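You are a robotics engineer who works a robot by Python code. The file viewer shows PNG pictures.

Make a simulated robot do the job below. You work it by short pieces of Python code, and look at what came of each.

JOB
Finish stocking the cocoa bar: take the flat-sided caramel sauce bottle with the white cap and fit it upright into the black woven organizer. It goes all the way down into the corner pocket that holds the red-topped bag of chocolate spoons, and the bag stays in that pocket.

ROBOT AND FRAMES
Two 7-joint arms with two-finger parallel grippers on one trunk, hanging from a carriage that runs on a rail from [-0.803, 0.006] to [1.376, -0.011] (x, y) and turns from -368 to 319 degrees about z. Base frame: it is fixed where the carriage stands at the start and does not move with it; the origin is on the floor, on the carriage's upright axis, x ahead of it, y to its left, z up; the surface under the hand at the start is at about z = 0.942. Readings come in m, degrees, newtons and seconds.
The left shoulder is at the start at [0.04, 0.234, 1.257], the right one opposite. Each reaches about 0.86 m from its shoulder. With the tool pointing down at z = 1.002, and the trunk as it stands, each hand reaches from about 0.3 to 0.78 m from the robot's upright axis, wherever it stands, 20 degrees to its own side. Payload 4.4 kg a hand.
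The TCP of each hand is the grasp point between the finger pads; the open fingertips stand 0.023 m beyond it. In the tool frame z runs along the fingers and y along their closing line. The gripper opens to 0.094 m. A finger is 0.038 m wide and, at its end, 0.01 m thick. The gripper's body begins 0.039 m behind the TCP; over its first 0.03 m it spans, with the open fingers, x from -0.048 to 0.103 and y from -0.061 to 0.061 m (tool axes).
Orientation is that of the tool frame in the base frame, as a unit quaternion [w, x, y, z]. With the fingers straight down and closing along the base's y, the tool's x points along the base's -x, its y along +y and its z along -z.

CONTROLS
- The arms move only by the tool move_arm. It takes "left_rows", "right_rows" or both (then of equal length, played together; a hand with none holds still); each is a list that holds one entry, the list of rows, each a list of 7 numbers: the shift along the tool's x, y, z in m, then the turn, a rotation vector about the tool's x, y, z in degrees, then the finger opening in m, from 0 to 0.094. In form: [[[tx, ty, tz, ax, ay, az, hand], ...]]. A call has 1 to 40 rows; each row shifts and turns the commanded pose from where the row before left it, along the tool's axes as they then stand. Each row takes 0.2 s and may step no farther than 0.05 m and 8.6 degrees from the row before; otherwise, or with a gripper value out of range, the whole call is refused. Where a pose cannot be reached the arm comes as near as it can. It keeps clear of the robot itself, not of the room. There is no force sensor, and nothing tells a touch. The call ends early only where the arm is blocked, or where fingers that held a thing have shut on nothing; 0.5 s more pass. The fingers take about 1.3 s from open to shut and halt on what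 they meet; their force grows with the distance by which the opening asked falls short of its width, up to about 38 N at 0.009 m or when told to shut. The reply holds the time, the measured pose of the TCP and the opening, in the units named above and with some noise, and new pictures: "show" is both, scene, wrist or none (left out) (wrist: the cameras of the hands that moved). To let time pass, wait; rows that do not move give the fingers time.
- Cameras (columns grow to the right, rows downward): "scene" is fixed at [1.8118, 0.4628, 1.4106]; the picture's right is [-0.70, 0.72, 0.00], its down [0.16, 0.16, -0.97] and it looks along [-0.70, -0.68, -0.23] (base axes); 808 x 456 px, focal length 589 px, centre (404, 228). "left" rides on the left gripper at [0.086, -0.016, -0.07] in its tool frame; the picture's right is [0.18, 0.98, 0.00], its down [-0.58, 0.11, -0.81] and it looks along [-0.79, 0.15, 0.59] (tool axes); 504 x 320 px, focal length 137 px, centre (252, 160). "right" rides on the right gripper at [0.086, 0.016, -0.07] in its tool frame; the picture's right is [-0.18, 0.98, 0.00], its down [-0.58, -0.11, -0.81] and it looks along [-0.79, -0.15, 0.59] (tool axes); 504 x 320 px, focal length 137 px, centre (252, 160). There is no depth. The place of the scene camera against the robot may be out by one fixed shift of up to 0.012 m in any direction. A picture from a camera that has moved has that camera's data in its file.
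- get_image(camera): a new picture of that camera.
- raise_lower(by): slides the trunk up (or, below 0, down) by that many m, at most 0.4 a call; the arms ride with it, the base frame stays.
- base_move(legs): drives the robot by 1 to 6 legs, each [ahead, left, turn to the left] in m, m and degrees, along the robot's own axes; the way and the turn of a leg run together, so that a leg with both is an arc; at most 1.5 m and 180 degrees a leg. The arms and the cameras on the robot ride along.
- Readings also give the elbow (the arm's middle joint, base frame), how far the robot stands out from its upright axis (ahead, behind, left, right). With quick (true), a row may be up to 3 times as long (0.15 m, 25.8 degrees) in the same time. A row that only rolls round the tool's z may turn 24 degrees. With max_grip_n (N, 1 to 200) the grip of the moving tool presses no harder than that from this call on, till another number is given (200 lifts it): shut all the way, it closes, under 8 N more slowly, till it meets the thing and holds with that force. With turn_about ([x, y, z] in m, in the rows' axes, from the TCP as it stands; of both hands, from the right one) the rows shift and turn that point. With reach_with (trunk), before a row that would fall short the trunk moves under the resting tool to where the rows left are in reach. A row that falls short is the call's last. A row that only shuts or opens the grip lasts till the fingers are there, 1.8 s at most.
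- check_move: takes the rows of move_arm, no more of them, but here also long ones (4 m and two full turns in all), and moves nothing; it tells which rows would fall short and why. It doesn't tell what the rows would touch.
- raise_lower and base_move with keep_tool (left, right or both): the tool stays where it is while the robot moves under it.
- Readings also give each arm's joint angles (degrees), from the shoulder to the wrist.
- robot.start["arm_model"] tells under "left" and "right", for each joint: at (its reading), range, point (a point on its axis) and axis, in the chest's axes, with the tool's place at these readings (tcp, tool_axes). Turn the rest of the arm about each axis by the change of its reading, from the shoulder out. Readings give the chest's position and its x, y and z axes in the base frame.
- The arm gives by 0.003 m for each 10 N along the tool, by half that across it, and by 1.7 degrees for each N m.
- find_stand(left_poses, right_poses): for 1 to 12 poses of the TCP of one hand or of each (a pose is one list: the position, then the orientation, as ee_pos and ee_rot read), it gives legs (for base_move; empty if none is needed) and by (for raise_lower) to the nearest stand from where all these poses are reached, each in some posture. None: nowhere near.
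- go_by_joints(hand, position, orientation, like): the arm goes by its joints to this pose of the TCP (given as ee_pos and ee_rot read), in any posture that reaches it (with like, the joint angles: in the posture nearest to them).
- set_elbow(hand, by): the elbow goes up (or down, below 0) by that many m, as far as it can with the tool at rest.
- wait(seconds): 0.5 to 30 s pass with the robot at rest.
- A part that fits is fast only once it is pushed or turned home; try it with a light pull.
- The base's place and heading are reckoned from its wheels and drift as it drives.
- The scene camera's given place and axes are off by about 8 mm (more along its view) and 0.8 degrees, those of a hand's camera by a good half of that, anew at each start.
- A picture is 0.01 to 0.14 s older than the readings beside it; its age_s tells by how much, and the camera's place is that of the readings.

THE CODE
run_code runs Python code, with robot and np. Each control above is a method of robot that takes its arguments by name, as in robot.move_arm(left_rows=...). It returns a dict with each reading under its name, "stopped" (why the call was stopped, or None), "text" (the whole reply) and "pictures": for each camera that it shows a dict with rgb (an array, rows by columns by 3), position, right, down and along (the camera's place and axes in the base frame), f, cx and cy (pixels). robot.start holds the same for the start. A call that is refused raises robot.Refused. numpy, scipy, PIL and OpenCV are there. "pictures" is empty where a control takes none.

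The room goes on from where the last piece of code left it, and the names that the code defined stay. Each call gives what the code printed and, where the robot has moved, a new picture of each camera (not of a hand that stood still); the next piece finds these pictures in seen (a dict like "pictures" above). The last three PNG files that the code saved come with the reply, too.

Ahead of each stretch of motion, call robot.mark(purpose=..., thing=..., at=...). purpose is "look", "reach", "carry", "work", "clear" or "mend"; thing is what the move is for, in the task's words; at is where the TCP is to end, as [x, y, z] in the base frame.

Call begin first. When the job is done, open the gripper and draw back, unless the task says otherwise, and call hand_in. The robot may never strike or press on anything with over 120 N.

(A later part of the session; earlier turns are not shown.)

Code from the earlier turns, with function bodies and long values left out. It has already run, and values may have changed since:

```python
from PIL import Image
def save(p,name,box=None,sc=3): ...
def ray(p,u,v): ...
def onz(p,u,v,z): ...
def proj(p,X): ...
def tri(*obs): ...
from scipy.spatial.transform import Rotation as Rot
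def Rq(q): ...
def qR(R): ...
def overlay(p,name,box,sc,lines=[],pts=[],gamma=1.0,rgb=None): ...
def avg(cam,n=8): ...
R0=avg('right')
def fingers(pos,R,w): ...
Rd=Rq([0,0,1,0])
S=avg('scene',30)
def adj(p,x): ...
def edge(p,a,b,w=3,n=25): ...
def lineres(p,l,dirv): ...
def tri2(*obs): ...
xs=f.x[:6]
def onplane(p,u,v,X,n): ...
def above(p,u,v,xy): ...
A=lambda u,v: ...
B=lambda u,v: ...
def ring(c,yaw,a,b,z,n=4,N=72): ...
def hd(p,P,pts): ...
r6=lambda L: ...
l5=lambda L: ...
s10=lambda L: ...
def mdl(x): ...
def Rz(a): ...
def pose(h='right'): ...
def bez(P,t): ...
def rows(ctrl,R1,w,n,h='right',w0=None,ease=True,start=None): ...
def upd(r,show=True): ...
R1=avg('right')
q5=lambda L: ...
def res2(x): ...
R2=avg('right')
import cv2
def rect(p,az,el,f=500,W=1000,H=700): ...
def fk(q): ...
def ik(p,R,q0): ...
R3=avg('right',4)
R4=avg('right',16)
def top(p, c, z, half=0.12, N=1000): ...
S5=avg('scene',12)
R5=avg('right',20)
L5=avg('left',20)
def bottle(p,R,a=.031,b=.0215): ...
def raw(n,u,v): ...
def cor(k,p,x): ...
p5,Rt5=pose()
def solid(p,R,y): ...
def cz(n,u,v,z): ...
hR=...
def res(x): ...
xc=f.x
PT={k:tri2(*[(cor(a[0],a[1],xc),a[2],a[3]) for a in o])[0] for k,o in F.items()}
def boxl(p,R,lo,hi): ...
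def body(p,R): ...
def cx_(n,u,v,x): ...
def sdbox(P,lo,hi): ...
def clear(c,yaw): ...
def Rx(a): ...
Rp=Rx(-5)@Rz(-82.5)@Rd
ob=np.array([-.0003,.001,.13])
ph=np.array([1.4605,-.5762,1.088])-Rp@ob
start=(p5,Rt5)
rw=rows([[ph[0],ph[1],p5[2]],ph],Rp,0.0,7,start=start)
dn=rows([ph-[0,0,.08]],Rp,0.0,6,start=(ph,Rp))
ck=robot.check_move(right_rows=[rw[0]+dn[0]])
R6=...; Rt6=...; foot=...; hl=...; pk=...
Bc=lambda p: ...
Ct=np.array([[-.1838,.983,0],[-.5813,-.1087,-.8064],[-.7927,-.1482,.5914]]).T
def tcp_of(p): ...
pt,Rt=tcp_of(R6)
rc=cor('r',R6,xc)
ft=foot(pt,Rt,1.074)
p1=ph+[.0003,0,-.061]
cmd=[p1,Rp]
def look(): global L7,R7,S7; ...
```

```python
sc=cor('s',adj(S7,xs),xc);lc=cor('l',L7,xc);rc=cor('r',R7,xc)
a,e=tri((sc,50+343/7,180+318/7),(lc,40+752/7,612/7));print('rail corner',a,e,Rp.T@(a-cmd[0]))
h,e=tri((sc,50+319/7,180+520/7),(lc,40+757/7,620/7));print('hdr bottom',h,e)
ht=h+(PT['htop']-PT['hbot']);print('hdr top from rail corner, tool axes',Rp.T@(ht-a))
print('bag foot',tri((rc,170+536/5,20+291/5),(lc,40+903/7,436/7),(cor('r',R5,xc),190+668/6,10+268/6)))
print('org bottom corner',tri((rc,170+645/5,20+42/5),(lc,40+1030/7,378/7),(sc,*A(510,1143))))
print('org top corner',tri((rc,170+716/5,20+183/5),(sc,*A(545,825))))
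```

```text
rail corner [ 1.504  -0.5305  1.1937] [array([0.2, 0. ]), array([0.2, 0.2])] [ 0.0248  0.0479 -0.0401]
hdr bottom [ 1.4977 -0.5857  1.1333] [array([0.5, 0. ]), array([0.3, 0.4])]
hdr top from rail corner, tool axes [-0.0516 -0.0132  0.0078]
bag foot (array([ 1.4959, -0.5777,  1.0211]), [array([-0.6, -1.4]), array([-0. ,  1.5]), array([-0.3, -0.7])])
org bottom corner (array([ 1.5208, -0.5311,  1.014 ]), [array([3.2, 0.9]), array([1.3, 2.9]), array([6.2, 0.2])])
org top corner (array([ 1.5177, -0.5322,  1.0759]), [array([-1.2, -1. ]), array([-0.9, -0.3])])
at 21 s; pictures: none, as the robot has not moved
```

```python
Sa,Ra,La=S7,R7,L7
p2=np.array([p1[0],p1[1]+.0013,1.1412])
r=upd(robot.move_arm(right_rows=rows([[p2[0],p2[1],1.154],p2],Rp,0.0,4,start=cmd)));cmd=[p2,Rp]
look()
def shift(a,b,box):
    g=lambda p:np.asarray(p['rgb']).astype('float32').mean(2)
    x0,y0,x1,y1=box;A_=cv2.resize(g(a)[y0:y1,x0:x1],None,fx=10,fy=10,interpolation=cv2.INTER_CUBIC);m=14
    B_=cv2.resize(g(b)[y0-m:y1+m,x0-m:x1+m],None,fx=10,fy=10,interpolation=cv2.INTER_CUBIC)
    _,v,_,l=cv2.minMaxLoc(cv2.matchTemplate(B_,A_,cv2.TM_CCOEFF_NORMED));return np.array(l)/10-m,round(v,3)
print('gripper shift',shift(Sa,S7,(96,200,128,226)),'expected',proj(sc,p2+[.02,.03,.05])-proj(sc,p1+[.02,.03,.05]))
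print('header',shift(Sa,S7,(78,232,93,250)),'organizer',shift(Sa,S7,(70,305,125,340)),'bottle in hand',shift(Ra,R7,(222,130,270,176)))
print(tcp_of(Ra)[0],tcp_of(R7)[0])
```

```text
t: 21.8
left_ee_pos: [1.6016, -0.3897, 1.3526]
left_ee_rot: [0.0, 0.44, 0.898, 0.001]
left_grip_width: 0.0942
left_joint angles: [75.6, 24.1, -55.7, 82.0, 71.4, -115.2, 49.8]
left_elbow: [1.6346, -0.0908, 1.3851]
right_ee_pos: [1.4596, -0.5641, 1.1432]
right_ee_rot: [0.027, 0.659, 0.751, -0.032]
right_grip_width: 0.0427
right_joint angles: [74.3, 10.5, -86.7, 57.1, 72.0, -81.7, 78.3]
right_elbow: [1.1418, -0.4928, 1.3584]
right joints allow a turn about the tool's z of: [100.0, -250.0]
trunk travel left (down, up): [-0.593, 0.177]
robot x, y, heading: [1.1088, -0.0074, -52.1]
stands out: [0.7, 0.094, 0.447, 0.345]
chest position: [1.1107, -0.0087, 1.4565]
chest axes: [[0.6134, -0.7898, 0.0002], [0.7898, 0.6134, -0.0001], [0.0, 0.0002, 1.0]]
gripper shift (array([1. , 7.7]), 0.991) expected [1.5051 9.1935]
header (array([0., 0.]), 0.997) organizer (array([0., 0.]), 1.0) bottle in hand (array([0., 0.]), 0.999)
[ 1.4572 -0.5635  1.1561] [ 1.4577 -0.5629  1.1436]
at 22 s; pictures: scene, right, a.png, b.png, c.png
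```

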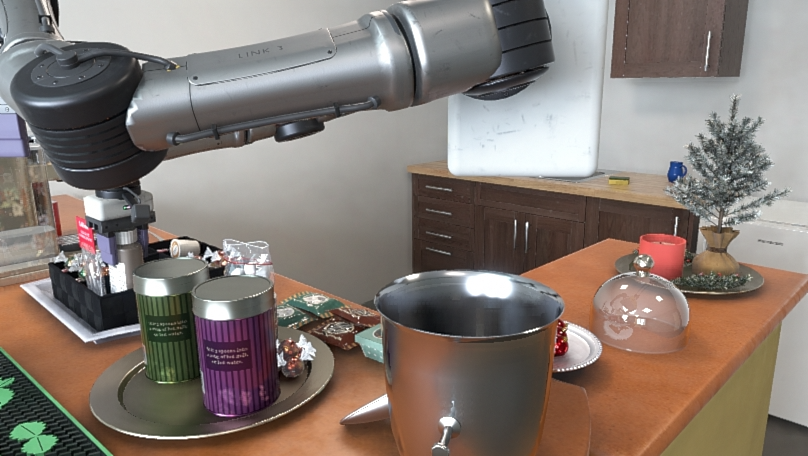

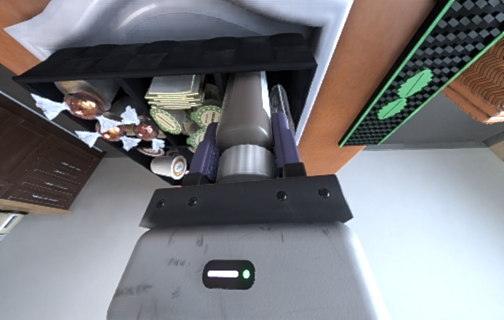

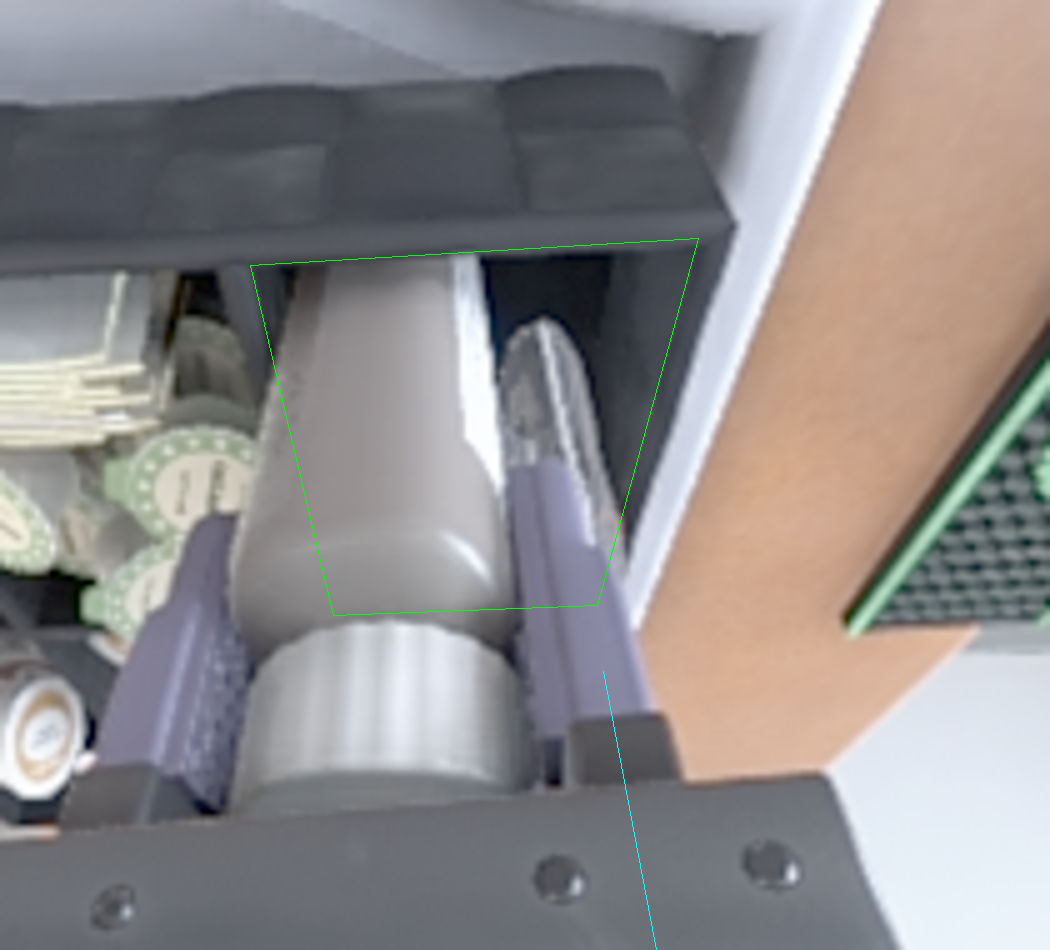

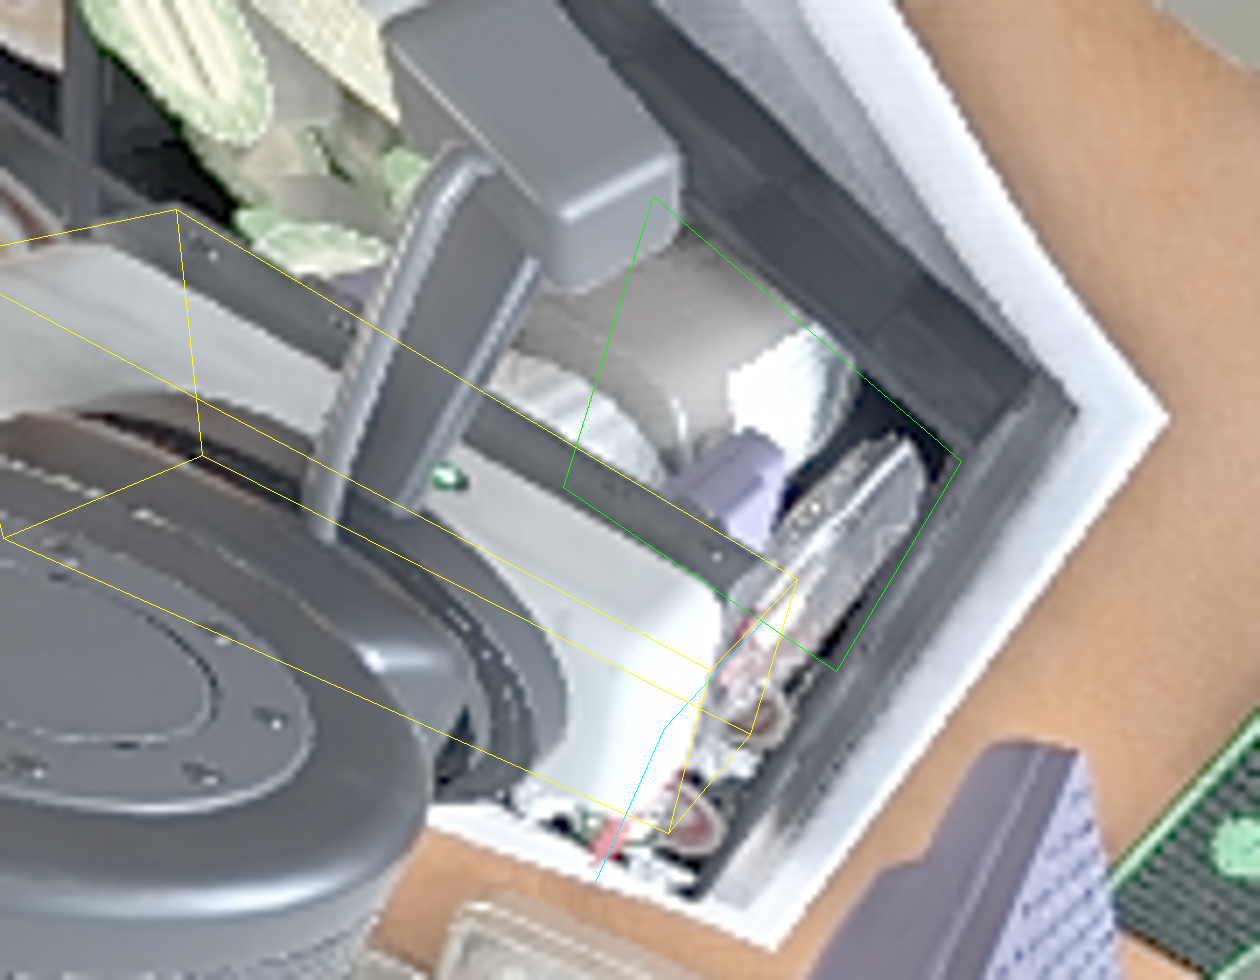

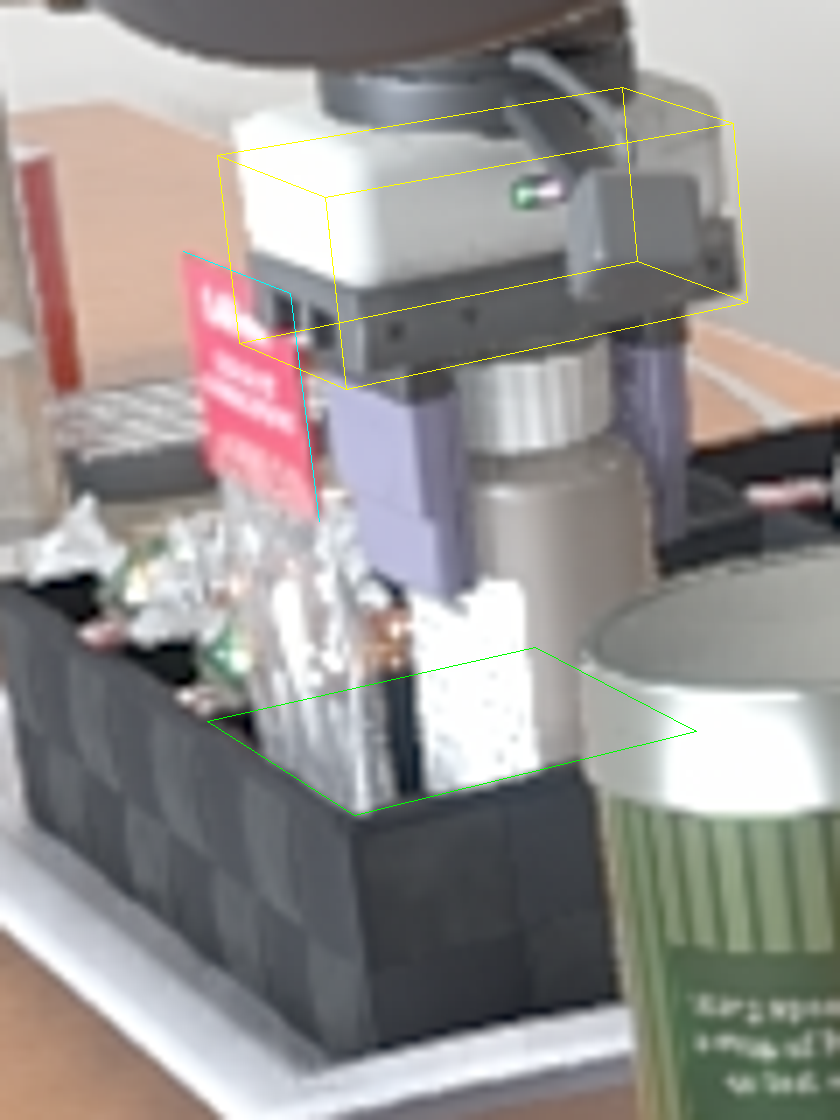

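```python
robot.mark(purpose='clear',thing='caramel sauce bottle',at=[1.44,-.555,1.285])
Sb=S7
r=upd(robot.move_arm(right_rows=[[[0,0,0,0,0,0,.053]]]))
look()
print('header',shift(Sa,S7,(78,236,93,250)),'organizer',shift(Sa,S7,(70,305,125,340)))
```

```text
t: 22.6
left_ee_pos: [1.6017, -0.3893, 1.3525]
left_ee_rot: [0.0, 0.44, 0.898, 0.001]
left_grip_width: 0.0942
left_joint angles: [75.7, 24.1, -55.7, 82.0, 71.4, -115.2, 49.8]
left_elbow: [1.6346, -0.0908, 1.3851]
right_ee_pos: [1.4577, -0.565, 1.1399]
right_ee_rot: [0.03, 0.66, 0.75, -0.03]
right_grip_width: 0.0533
right_joint angles: [74.0, 10.6, -86.7, 57.3, 71.7, -81.2, 78.4]
right_elbow: [1.1402, -0.4918, 1.3566]
right joints allow a turn about the tool's z of: [100.0, -250.0]
trunk travel left (down, up): [-0.593, 0.177]
robot x, y, heading: [1.1088, -0.0074, -52.1]
stands out: [0.7, 0.094, 0.448, 0.346]
chest position: [1.1107, -0.0085, 1.4562]
chest axes: [[0.6135, -0.7897, -0.0001], [0.7897, 0.6135, 0.0], [0.0, -0.0001, 1.0]]
header (array([0., 0.]), 0.994) organizer (array([0., 0.]), 1.0)
at 23 s; pictures: scene, right, a.png, b.png, c.png
```

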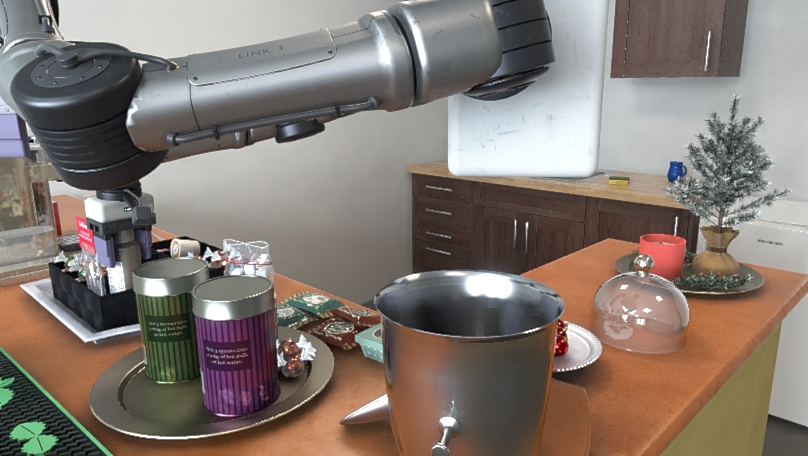

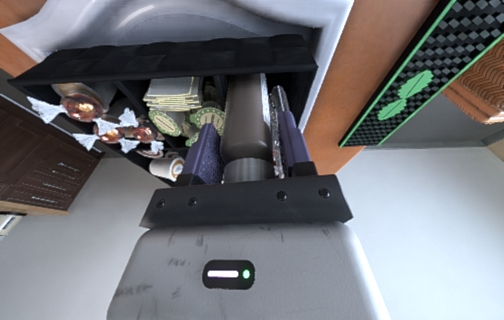

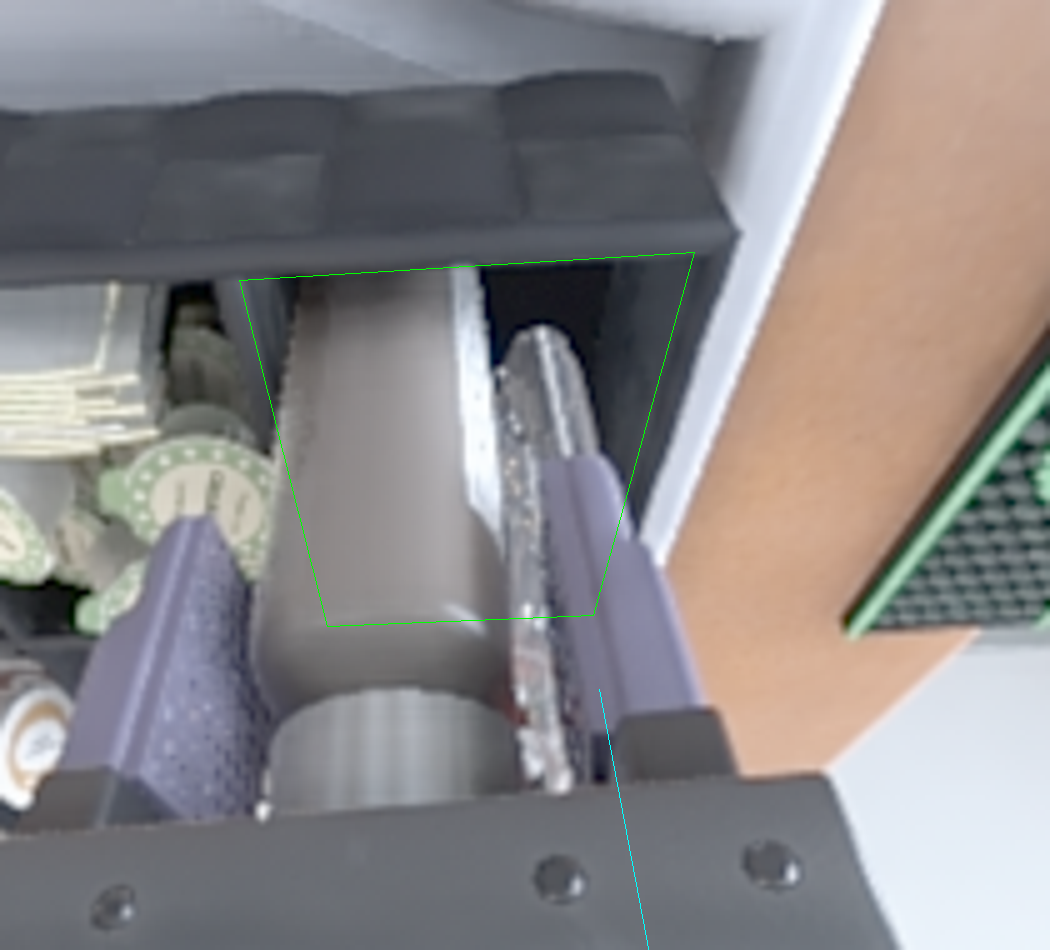

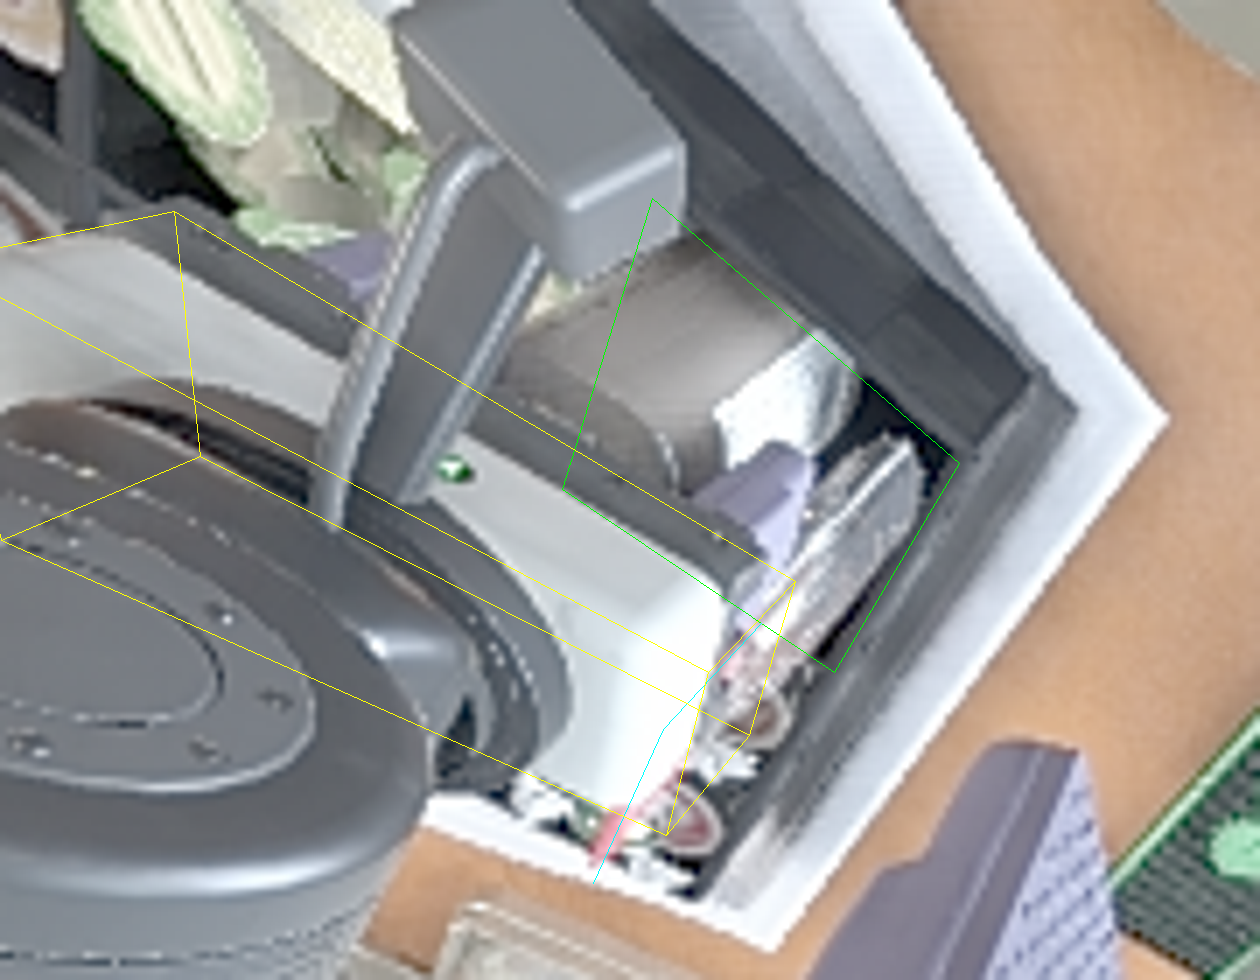

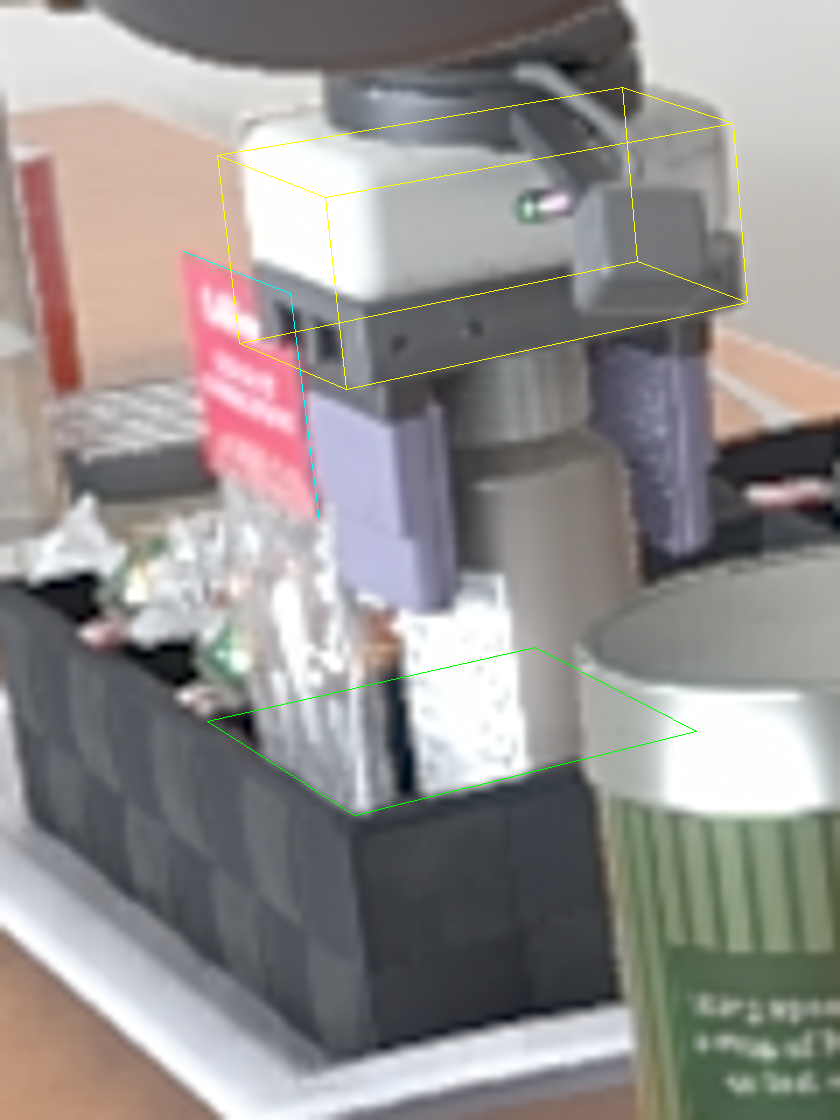

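```python
pu=p2+np.array([-.0012,.009,.088]);pe=np.array([1.41,-.545,1.295]);Re=Rz(-82.5)@Rd
robot.mark(purpose='clear',thing='caramel sauce bottle',at=[float(v) for v in pe])
d=Rp.T@(pu-p2)
a=[[float(v) for v in np.r_[d*k,0,0,0,.053]] for k in(.13,.25,.31,.31)]
b=rows([pu+[0,.003,.05],pe],Re,.094,4,w0=.053,ease=False,start=(pu,Rp))[0]
r=upd(robot.move_arm(right_rows=[a+b]));cmd=[pe,Re]
S8=avg('scene',16);R8=avg('right',10);L8=avg('left',10)
cb=(1.4595,-.576);Lb=[ring(cb,97.5,.031,.021,1.011,3.3),ring(cb,97.5,.031,.021,1.14,3.3),ring(cb,0,.021,.021,1.172,2),pk]
overlay(cor('l',L8,xc),'a.png',(40,0,220,140),7,Lb,gamma=.55)
overlay(cor('s',adj(S8,xs),xc),'b.png',(50,180,170,340),7,Lb,gamma=.7)
df=np.abs(S8['rgb']-S['rgb']).mean(2);Image.fromarray((df*5).clip(0,255).astype('uint8')).resize((1616,912)).save('c.png')
```

```text
t: 24.7
left_ee_pos: [1.6017, -0.3893, 1.3526]
left_ee_rot: [0.0, 0.44, 0.898, 0.001]
left_grip_width: 0.0942
left_joint angles: [75.6, 24.1, -55.7, 82.0, 71.4, -115.2, 49.8]
left_elbow: [1.6346, -0.0908, 1.3851]
right_ee_pos: [1.4094, -0.5448, 1.2929]
right_ee_rot: [0.004, 0.661, 0.751, 0.0]
right_grip_width: 0.0941
right_joint angles: [83.4, 21.7, -79.3, 78.4, 82.0, -96.6, 86.2]
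right_elbow: [1.0813, -0.5341, 1.4206]
right joints allow a turn about the tool's z of: [90.0, -250.0]
trunk travel left (down, up): [-0.593, 0.177]
robot x, y, heading: [1.1088, -0.0074, -52.1]
stands out: [0.66, 0.094, 0.448, 0.42]
chest position: [1.1108, -0.0085, 1.4565]
chest axes: [[0.6135, -0.7897, 0.0], [0.7897, 0.6135, 0.0002], [-0.0001, -0.0001, 1.0]]
at 25 s; pictures: scene, right, a.png, b.png, c.png
```

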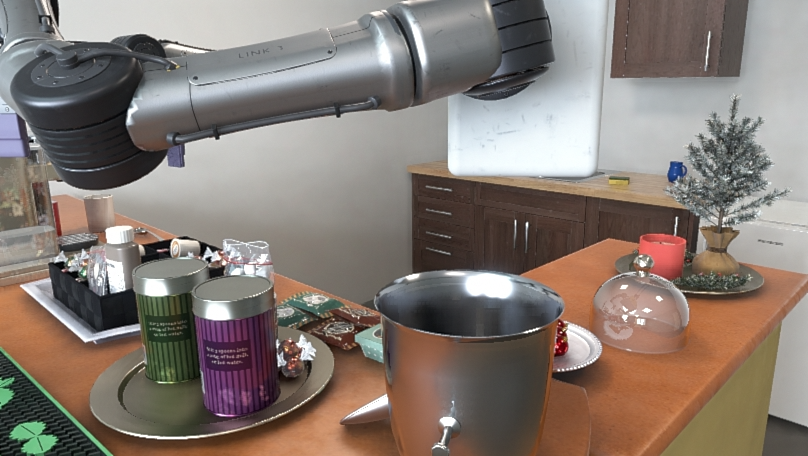

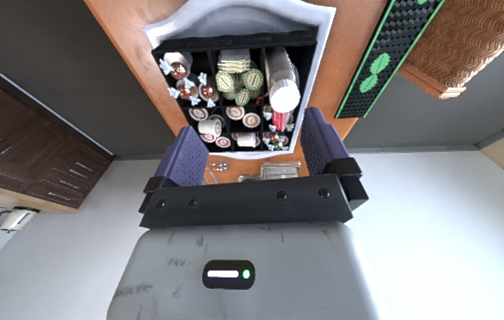

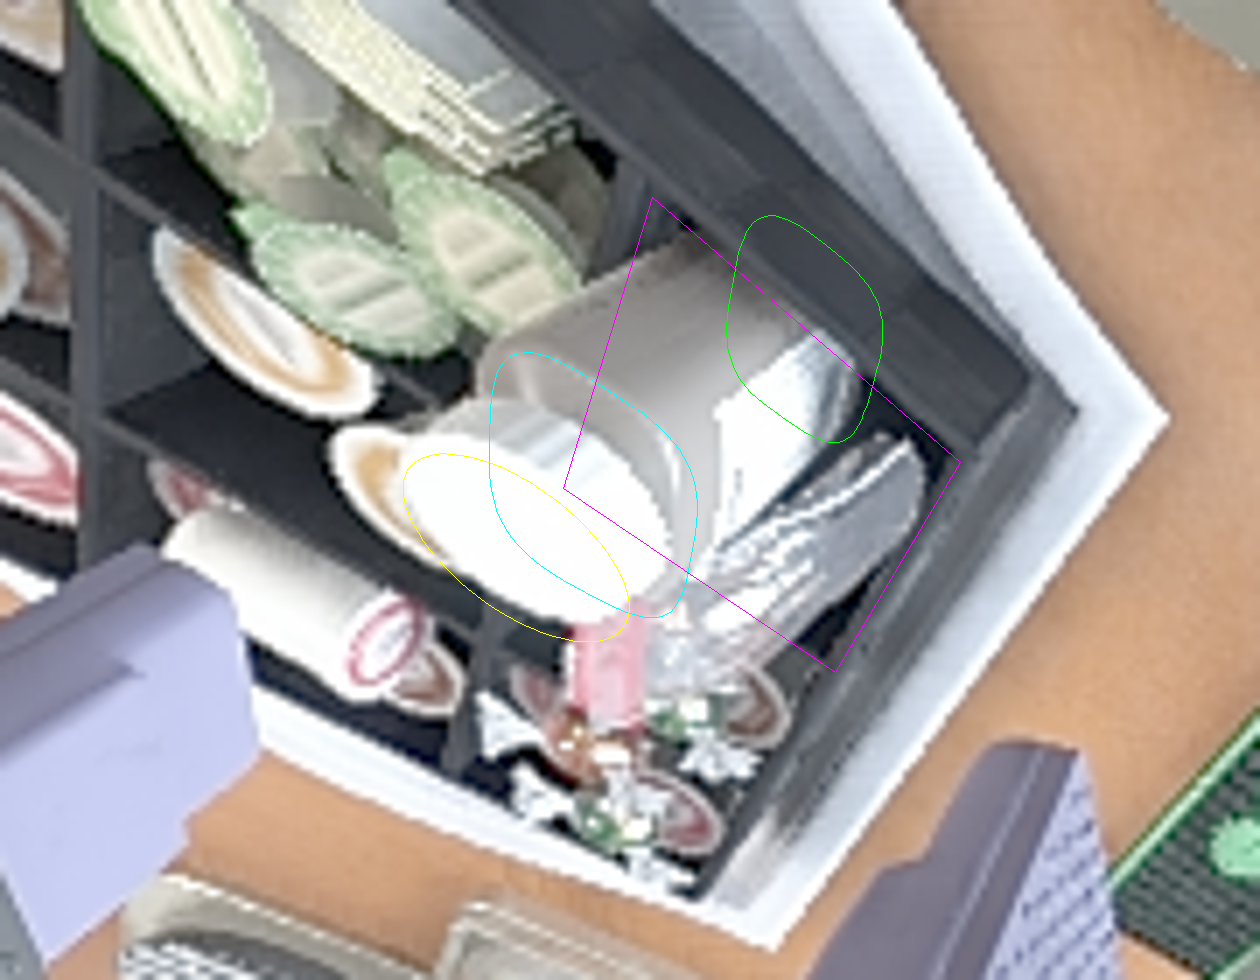

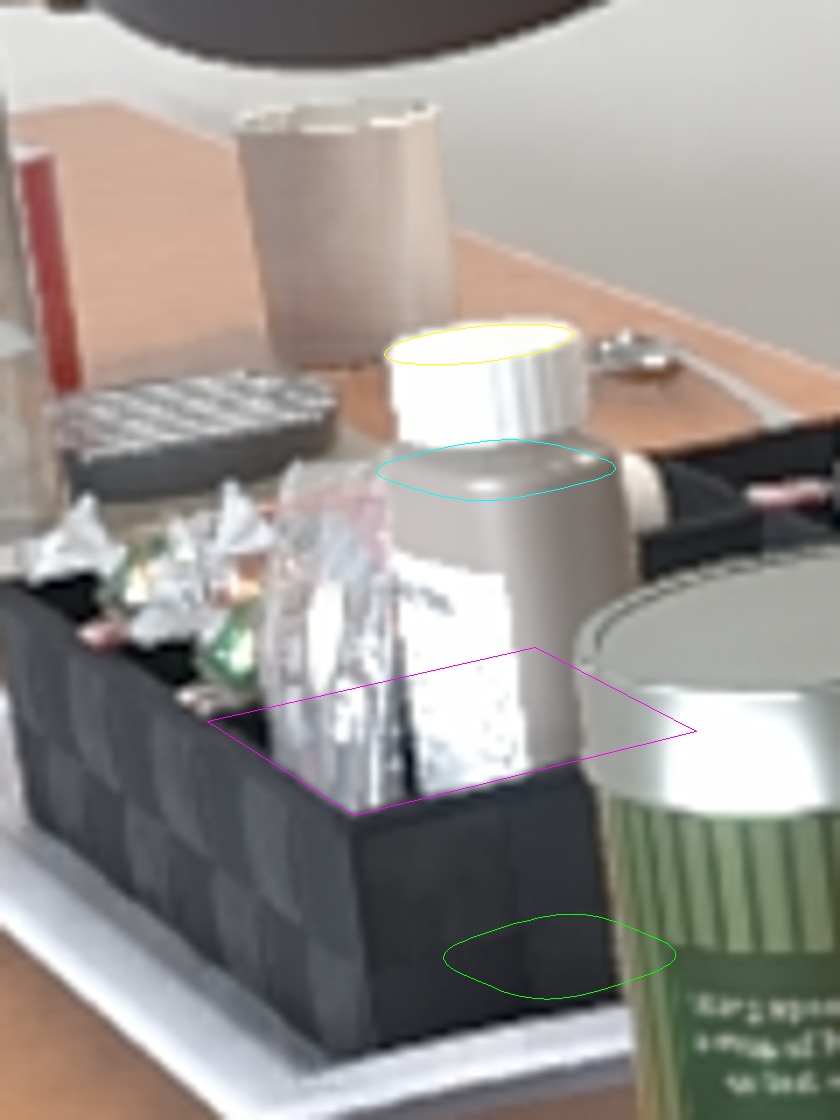

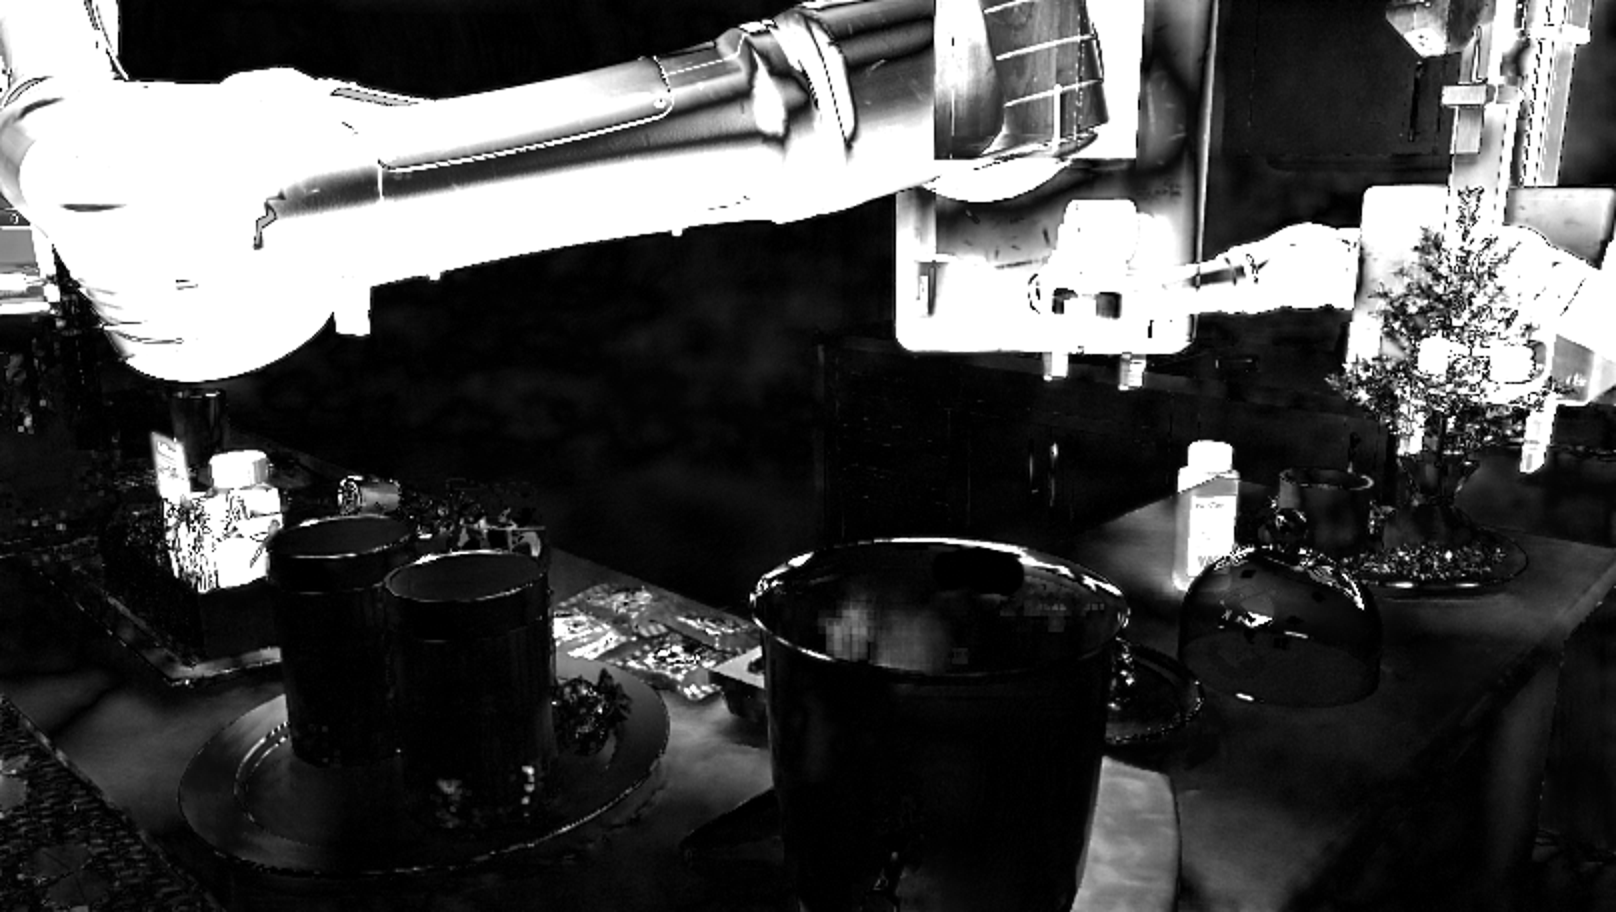

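```python
R8=avg('right',30);L8=avg('left',30);S8=avg('scene',30)
TR8=top(cor('r',R8,xc),(1.46,-.65),1.09,.125);TL8=top(cor('l',L8,xc),(1.46,-.65),1.09,.125)
overlay(TR8,'a.png',(0,0,1000,1000),1,gamma=.8);overlay(TL8,'b.png',(0,0,1000,1000),1,gamma=1.0)
ims=[Image.fromarray(np.asarray(p['rgb']).astype('uint8')).crop((45,205,145,310)).resize((800,840),Image.LANCZOS) for p in(S5,S8)]
im=Image.new('RGB',(1600,840));im.paste(ims[0],(0,0));im.paste(ims[1],(800,0));im.save('c.png')
```

```text
at 25 s; pictures: a.png, b.png, c.png
```

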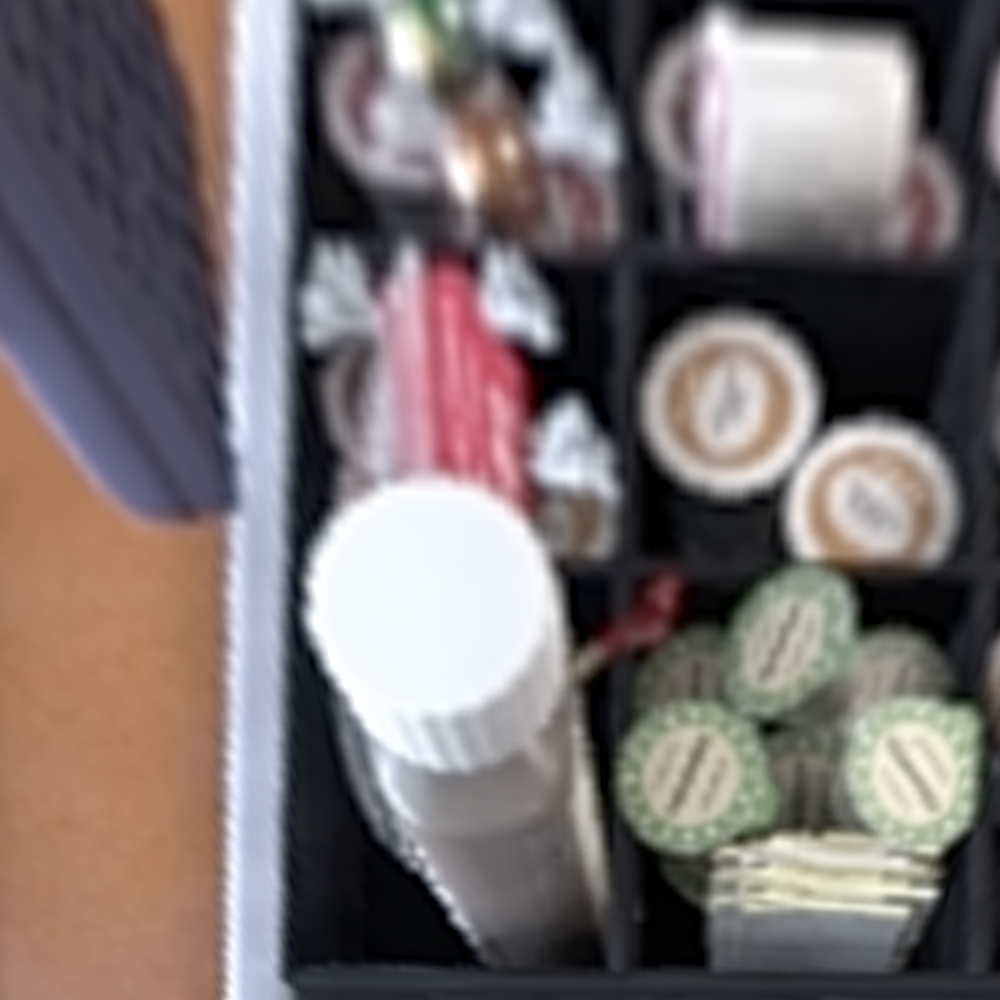

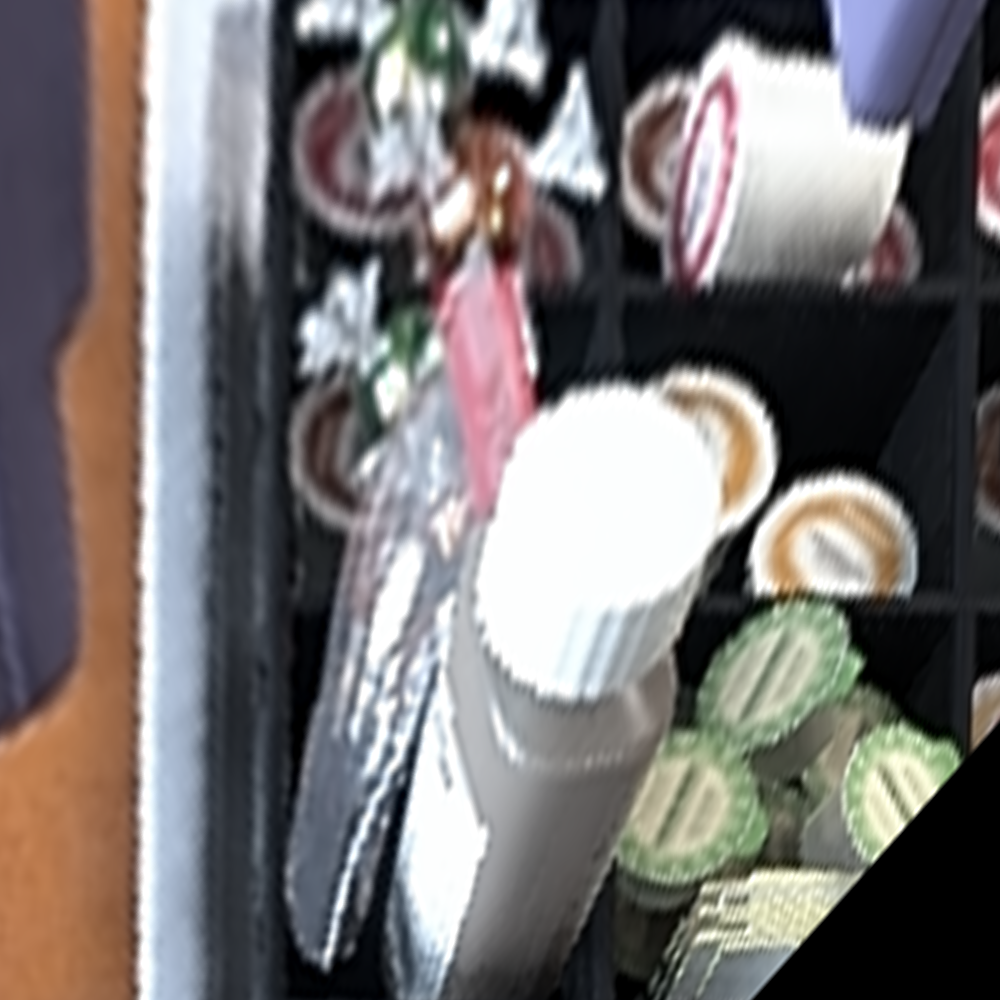

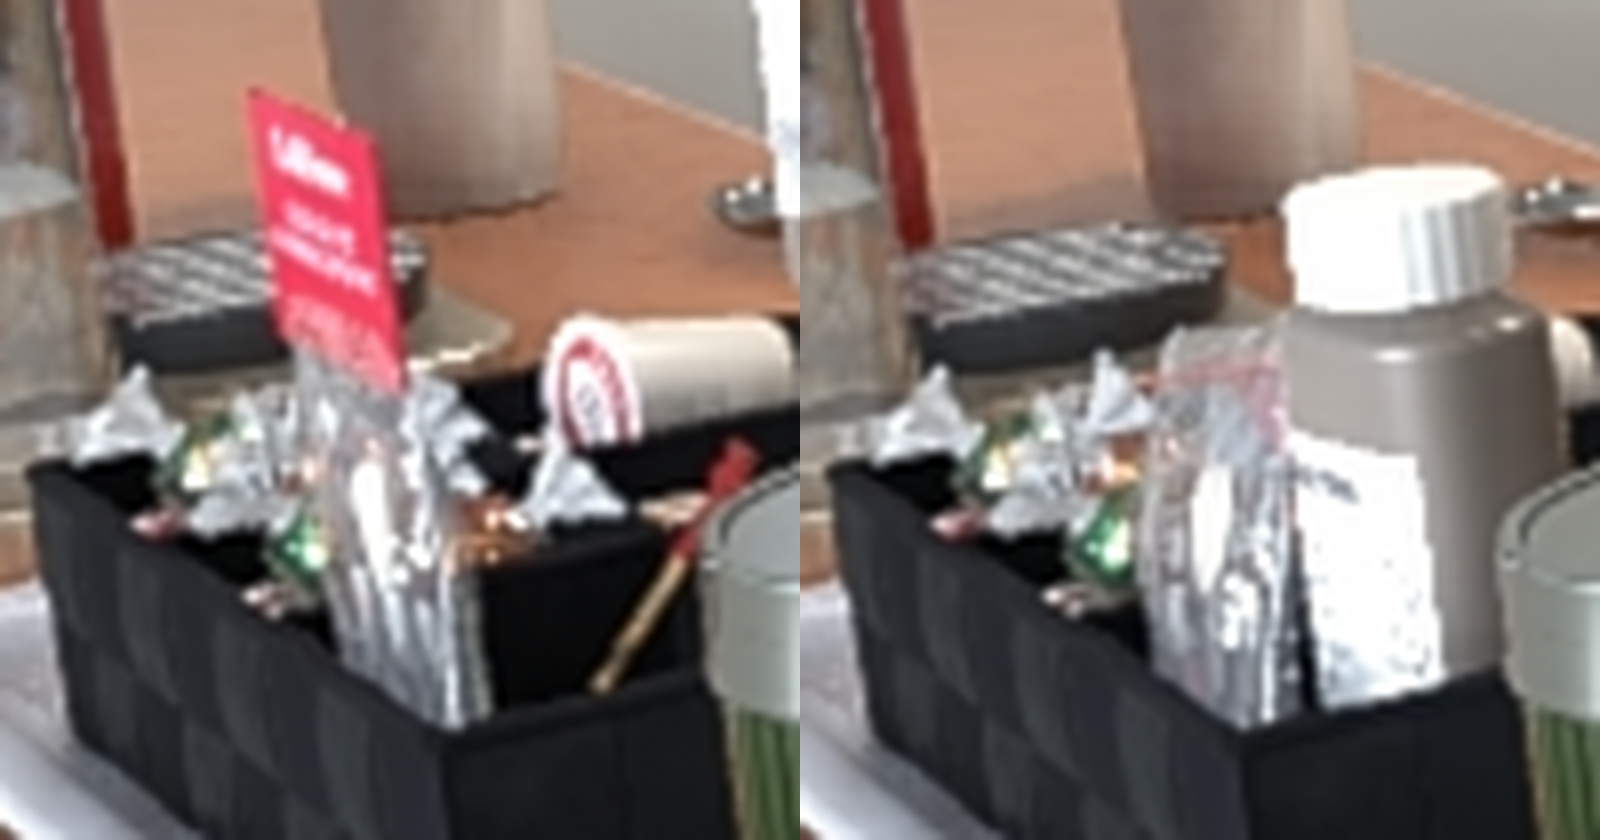

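```python
sc=cor('s',adj(S8,xs),xc)
C8=lambda u,v:(45+(u-800)/8,205+v/8);C5=lambda u,v:(45+u/8,205+v/8)
print('fold far',tri((TR8,405,242),(TL8,482,240)),tri((TR8,405,242),(TL8,482,240),(sc,*C8(1178,328))))
print('red far base',tri((TR8,378,292),(TL8,437,295),(sc,*C8(1140,378))))
print('tip far',tri((TR8,465,255),(TL8,525,268)),tri((TR8,530,370),(TL8,535,400)))
print('spoon bowl now',tri((TL8,398,610),(sc,*C8(1212,505))))
a=raw('TL5',355,385);print('spoon bowl before',tri((cor('l',L5,xc),a[2],a[3]),(sc,*C5(370,500))))
print('cap',tri((TR8,430,600),(TL8,600,515),(sc,*C8(1392,188))))
print('bag foot px before/after',proj(cor('l',L8,xc),onz(TL8,325,968,1.01)),(40+903/7,436/7))
overlay(R8,'a.png',(245,70,315,150),13,gamma=.9)
overlay(L8,'b.png',(105,55,185,125),14,gamma=1.2)
overlay(S8,'c.png',(72,235,112,300),16,gamma=1.1)
```

```text
fold far (array([ 1.4731, -0.6766,  1.1268]), [array([ 7.6, 18.7]), array([ -2.9, -20.7])]) (array([ 1.4734, -0.6775,  1.1261]), [array([ 6.8, 17.4]), array([ -5.1, -21.1]), array([0.4, 0. ])])
red far base (array([ 1.4823, -0.6762,  1.1161]), [array([ 5. , 13.1]), array([ -8. , -19.1]), array([1. , 0.1])])
tip far (array([ 1.4615, -0.6808,  1.1184]), [array([ 8.1, 21. ]), array([ -3.2, -23.3])]) (array([ 1.4514, -0.6811,  1.0876]), [array([ 5.6, 12.9]), array([ -3. , -14.6])])
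spoon bowl now (array([ 1.4892, -0.6142,  1.1006]), [array([-8.5, -4.3]), array([ 1.4, -0. ])])
spoon bowl before (array([ 1.5013, -0.6063,  1.1062]), [array([0.3, 0.4]), array([0.5, 0. ])])
cap (array([ 1.4593, -0.5728,  1.1723]), [array([-0.4, 18.2]), array([  4.8, -28.9]), array([0.3, 0.8])])
bag foot px before/after [169.8995  63.3681] (169.0, 62.285714285714285)
at 25 s; pictures: a.png, b.png, c.png
```

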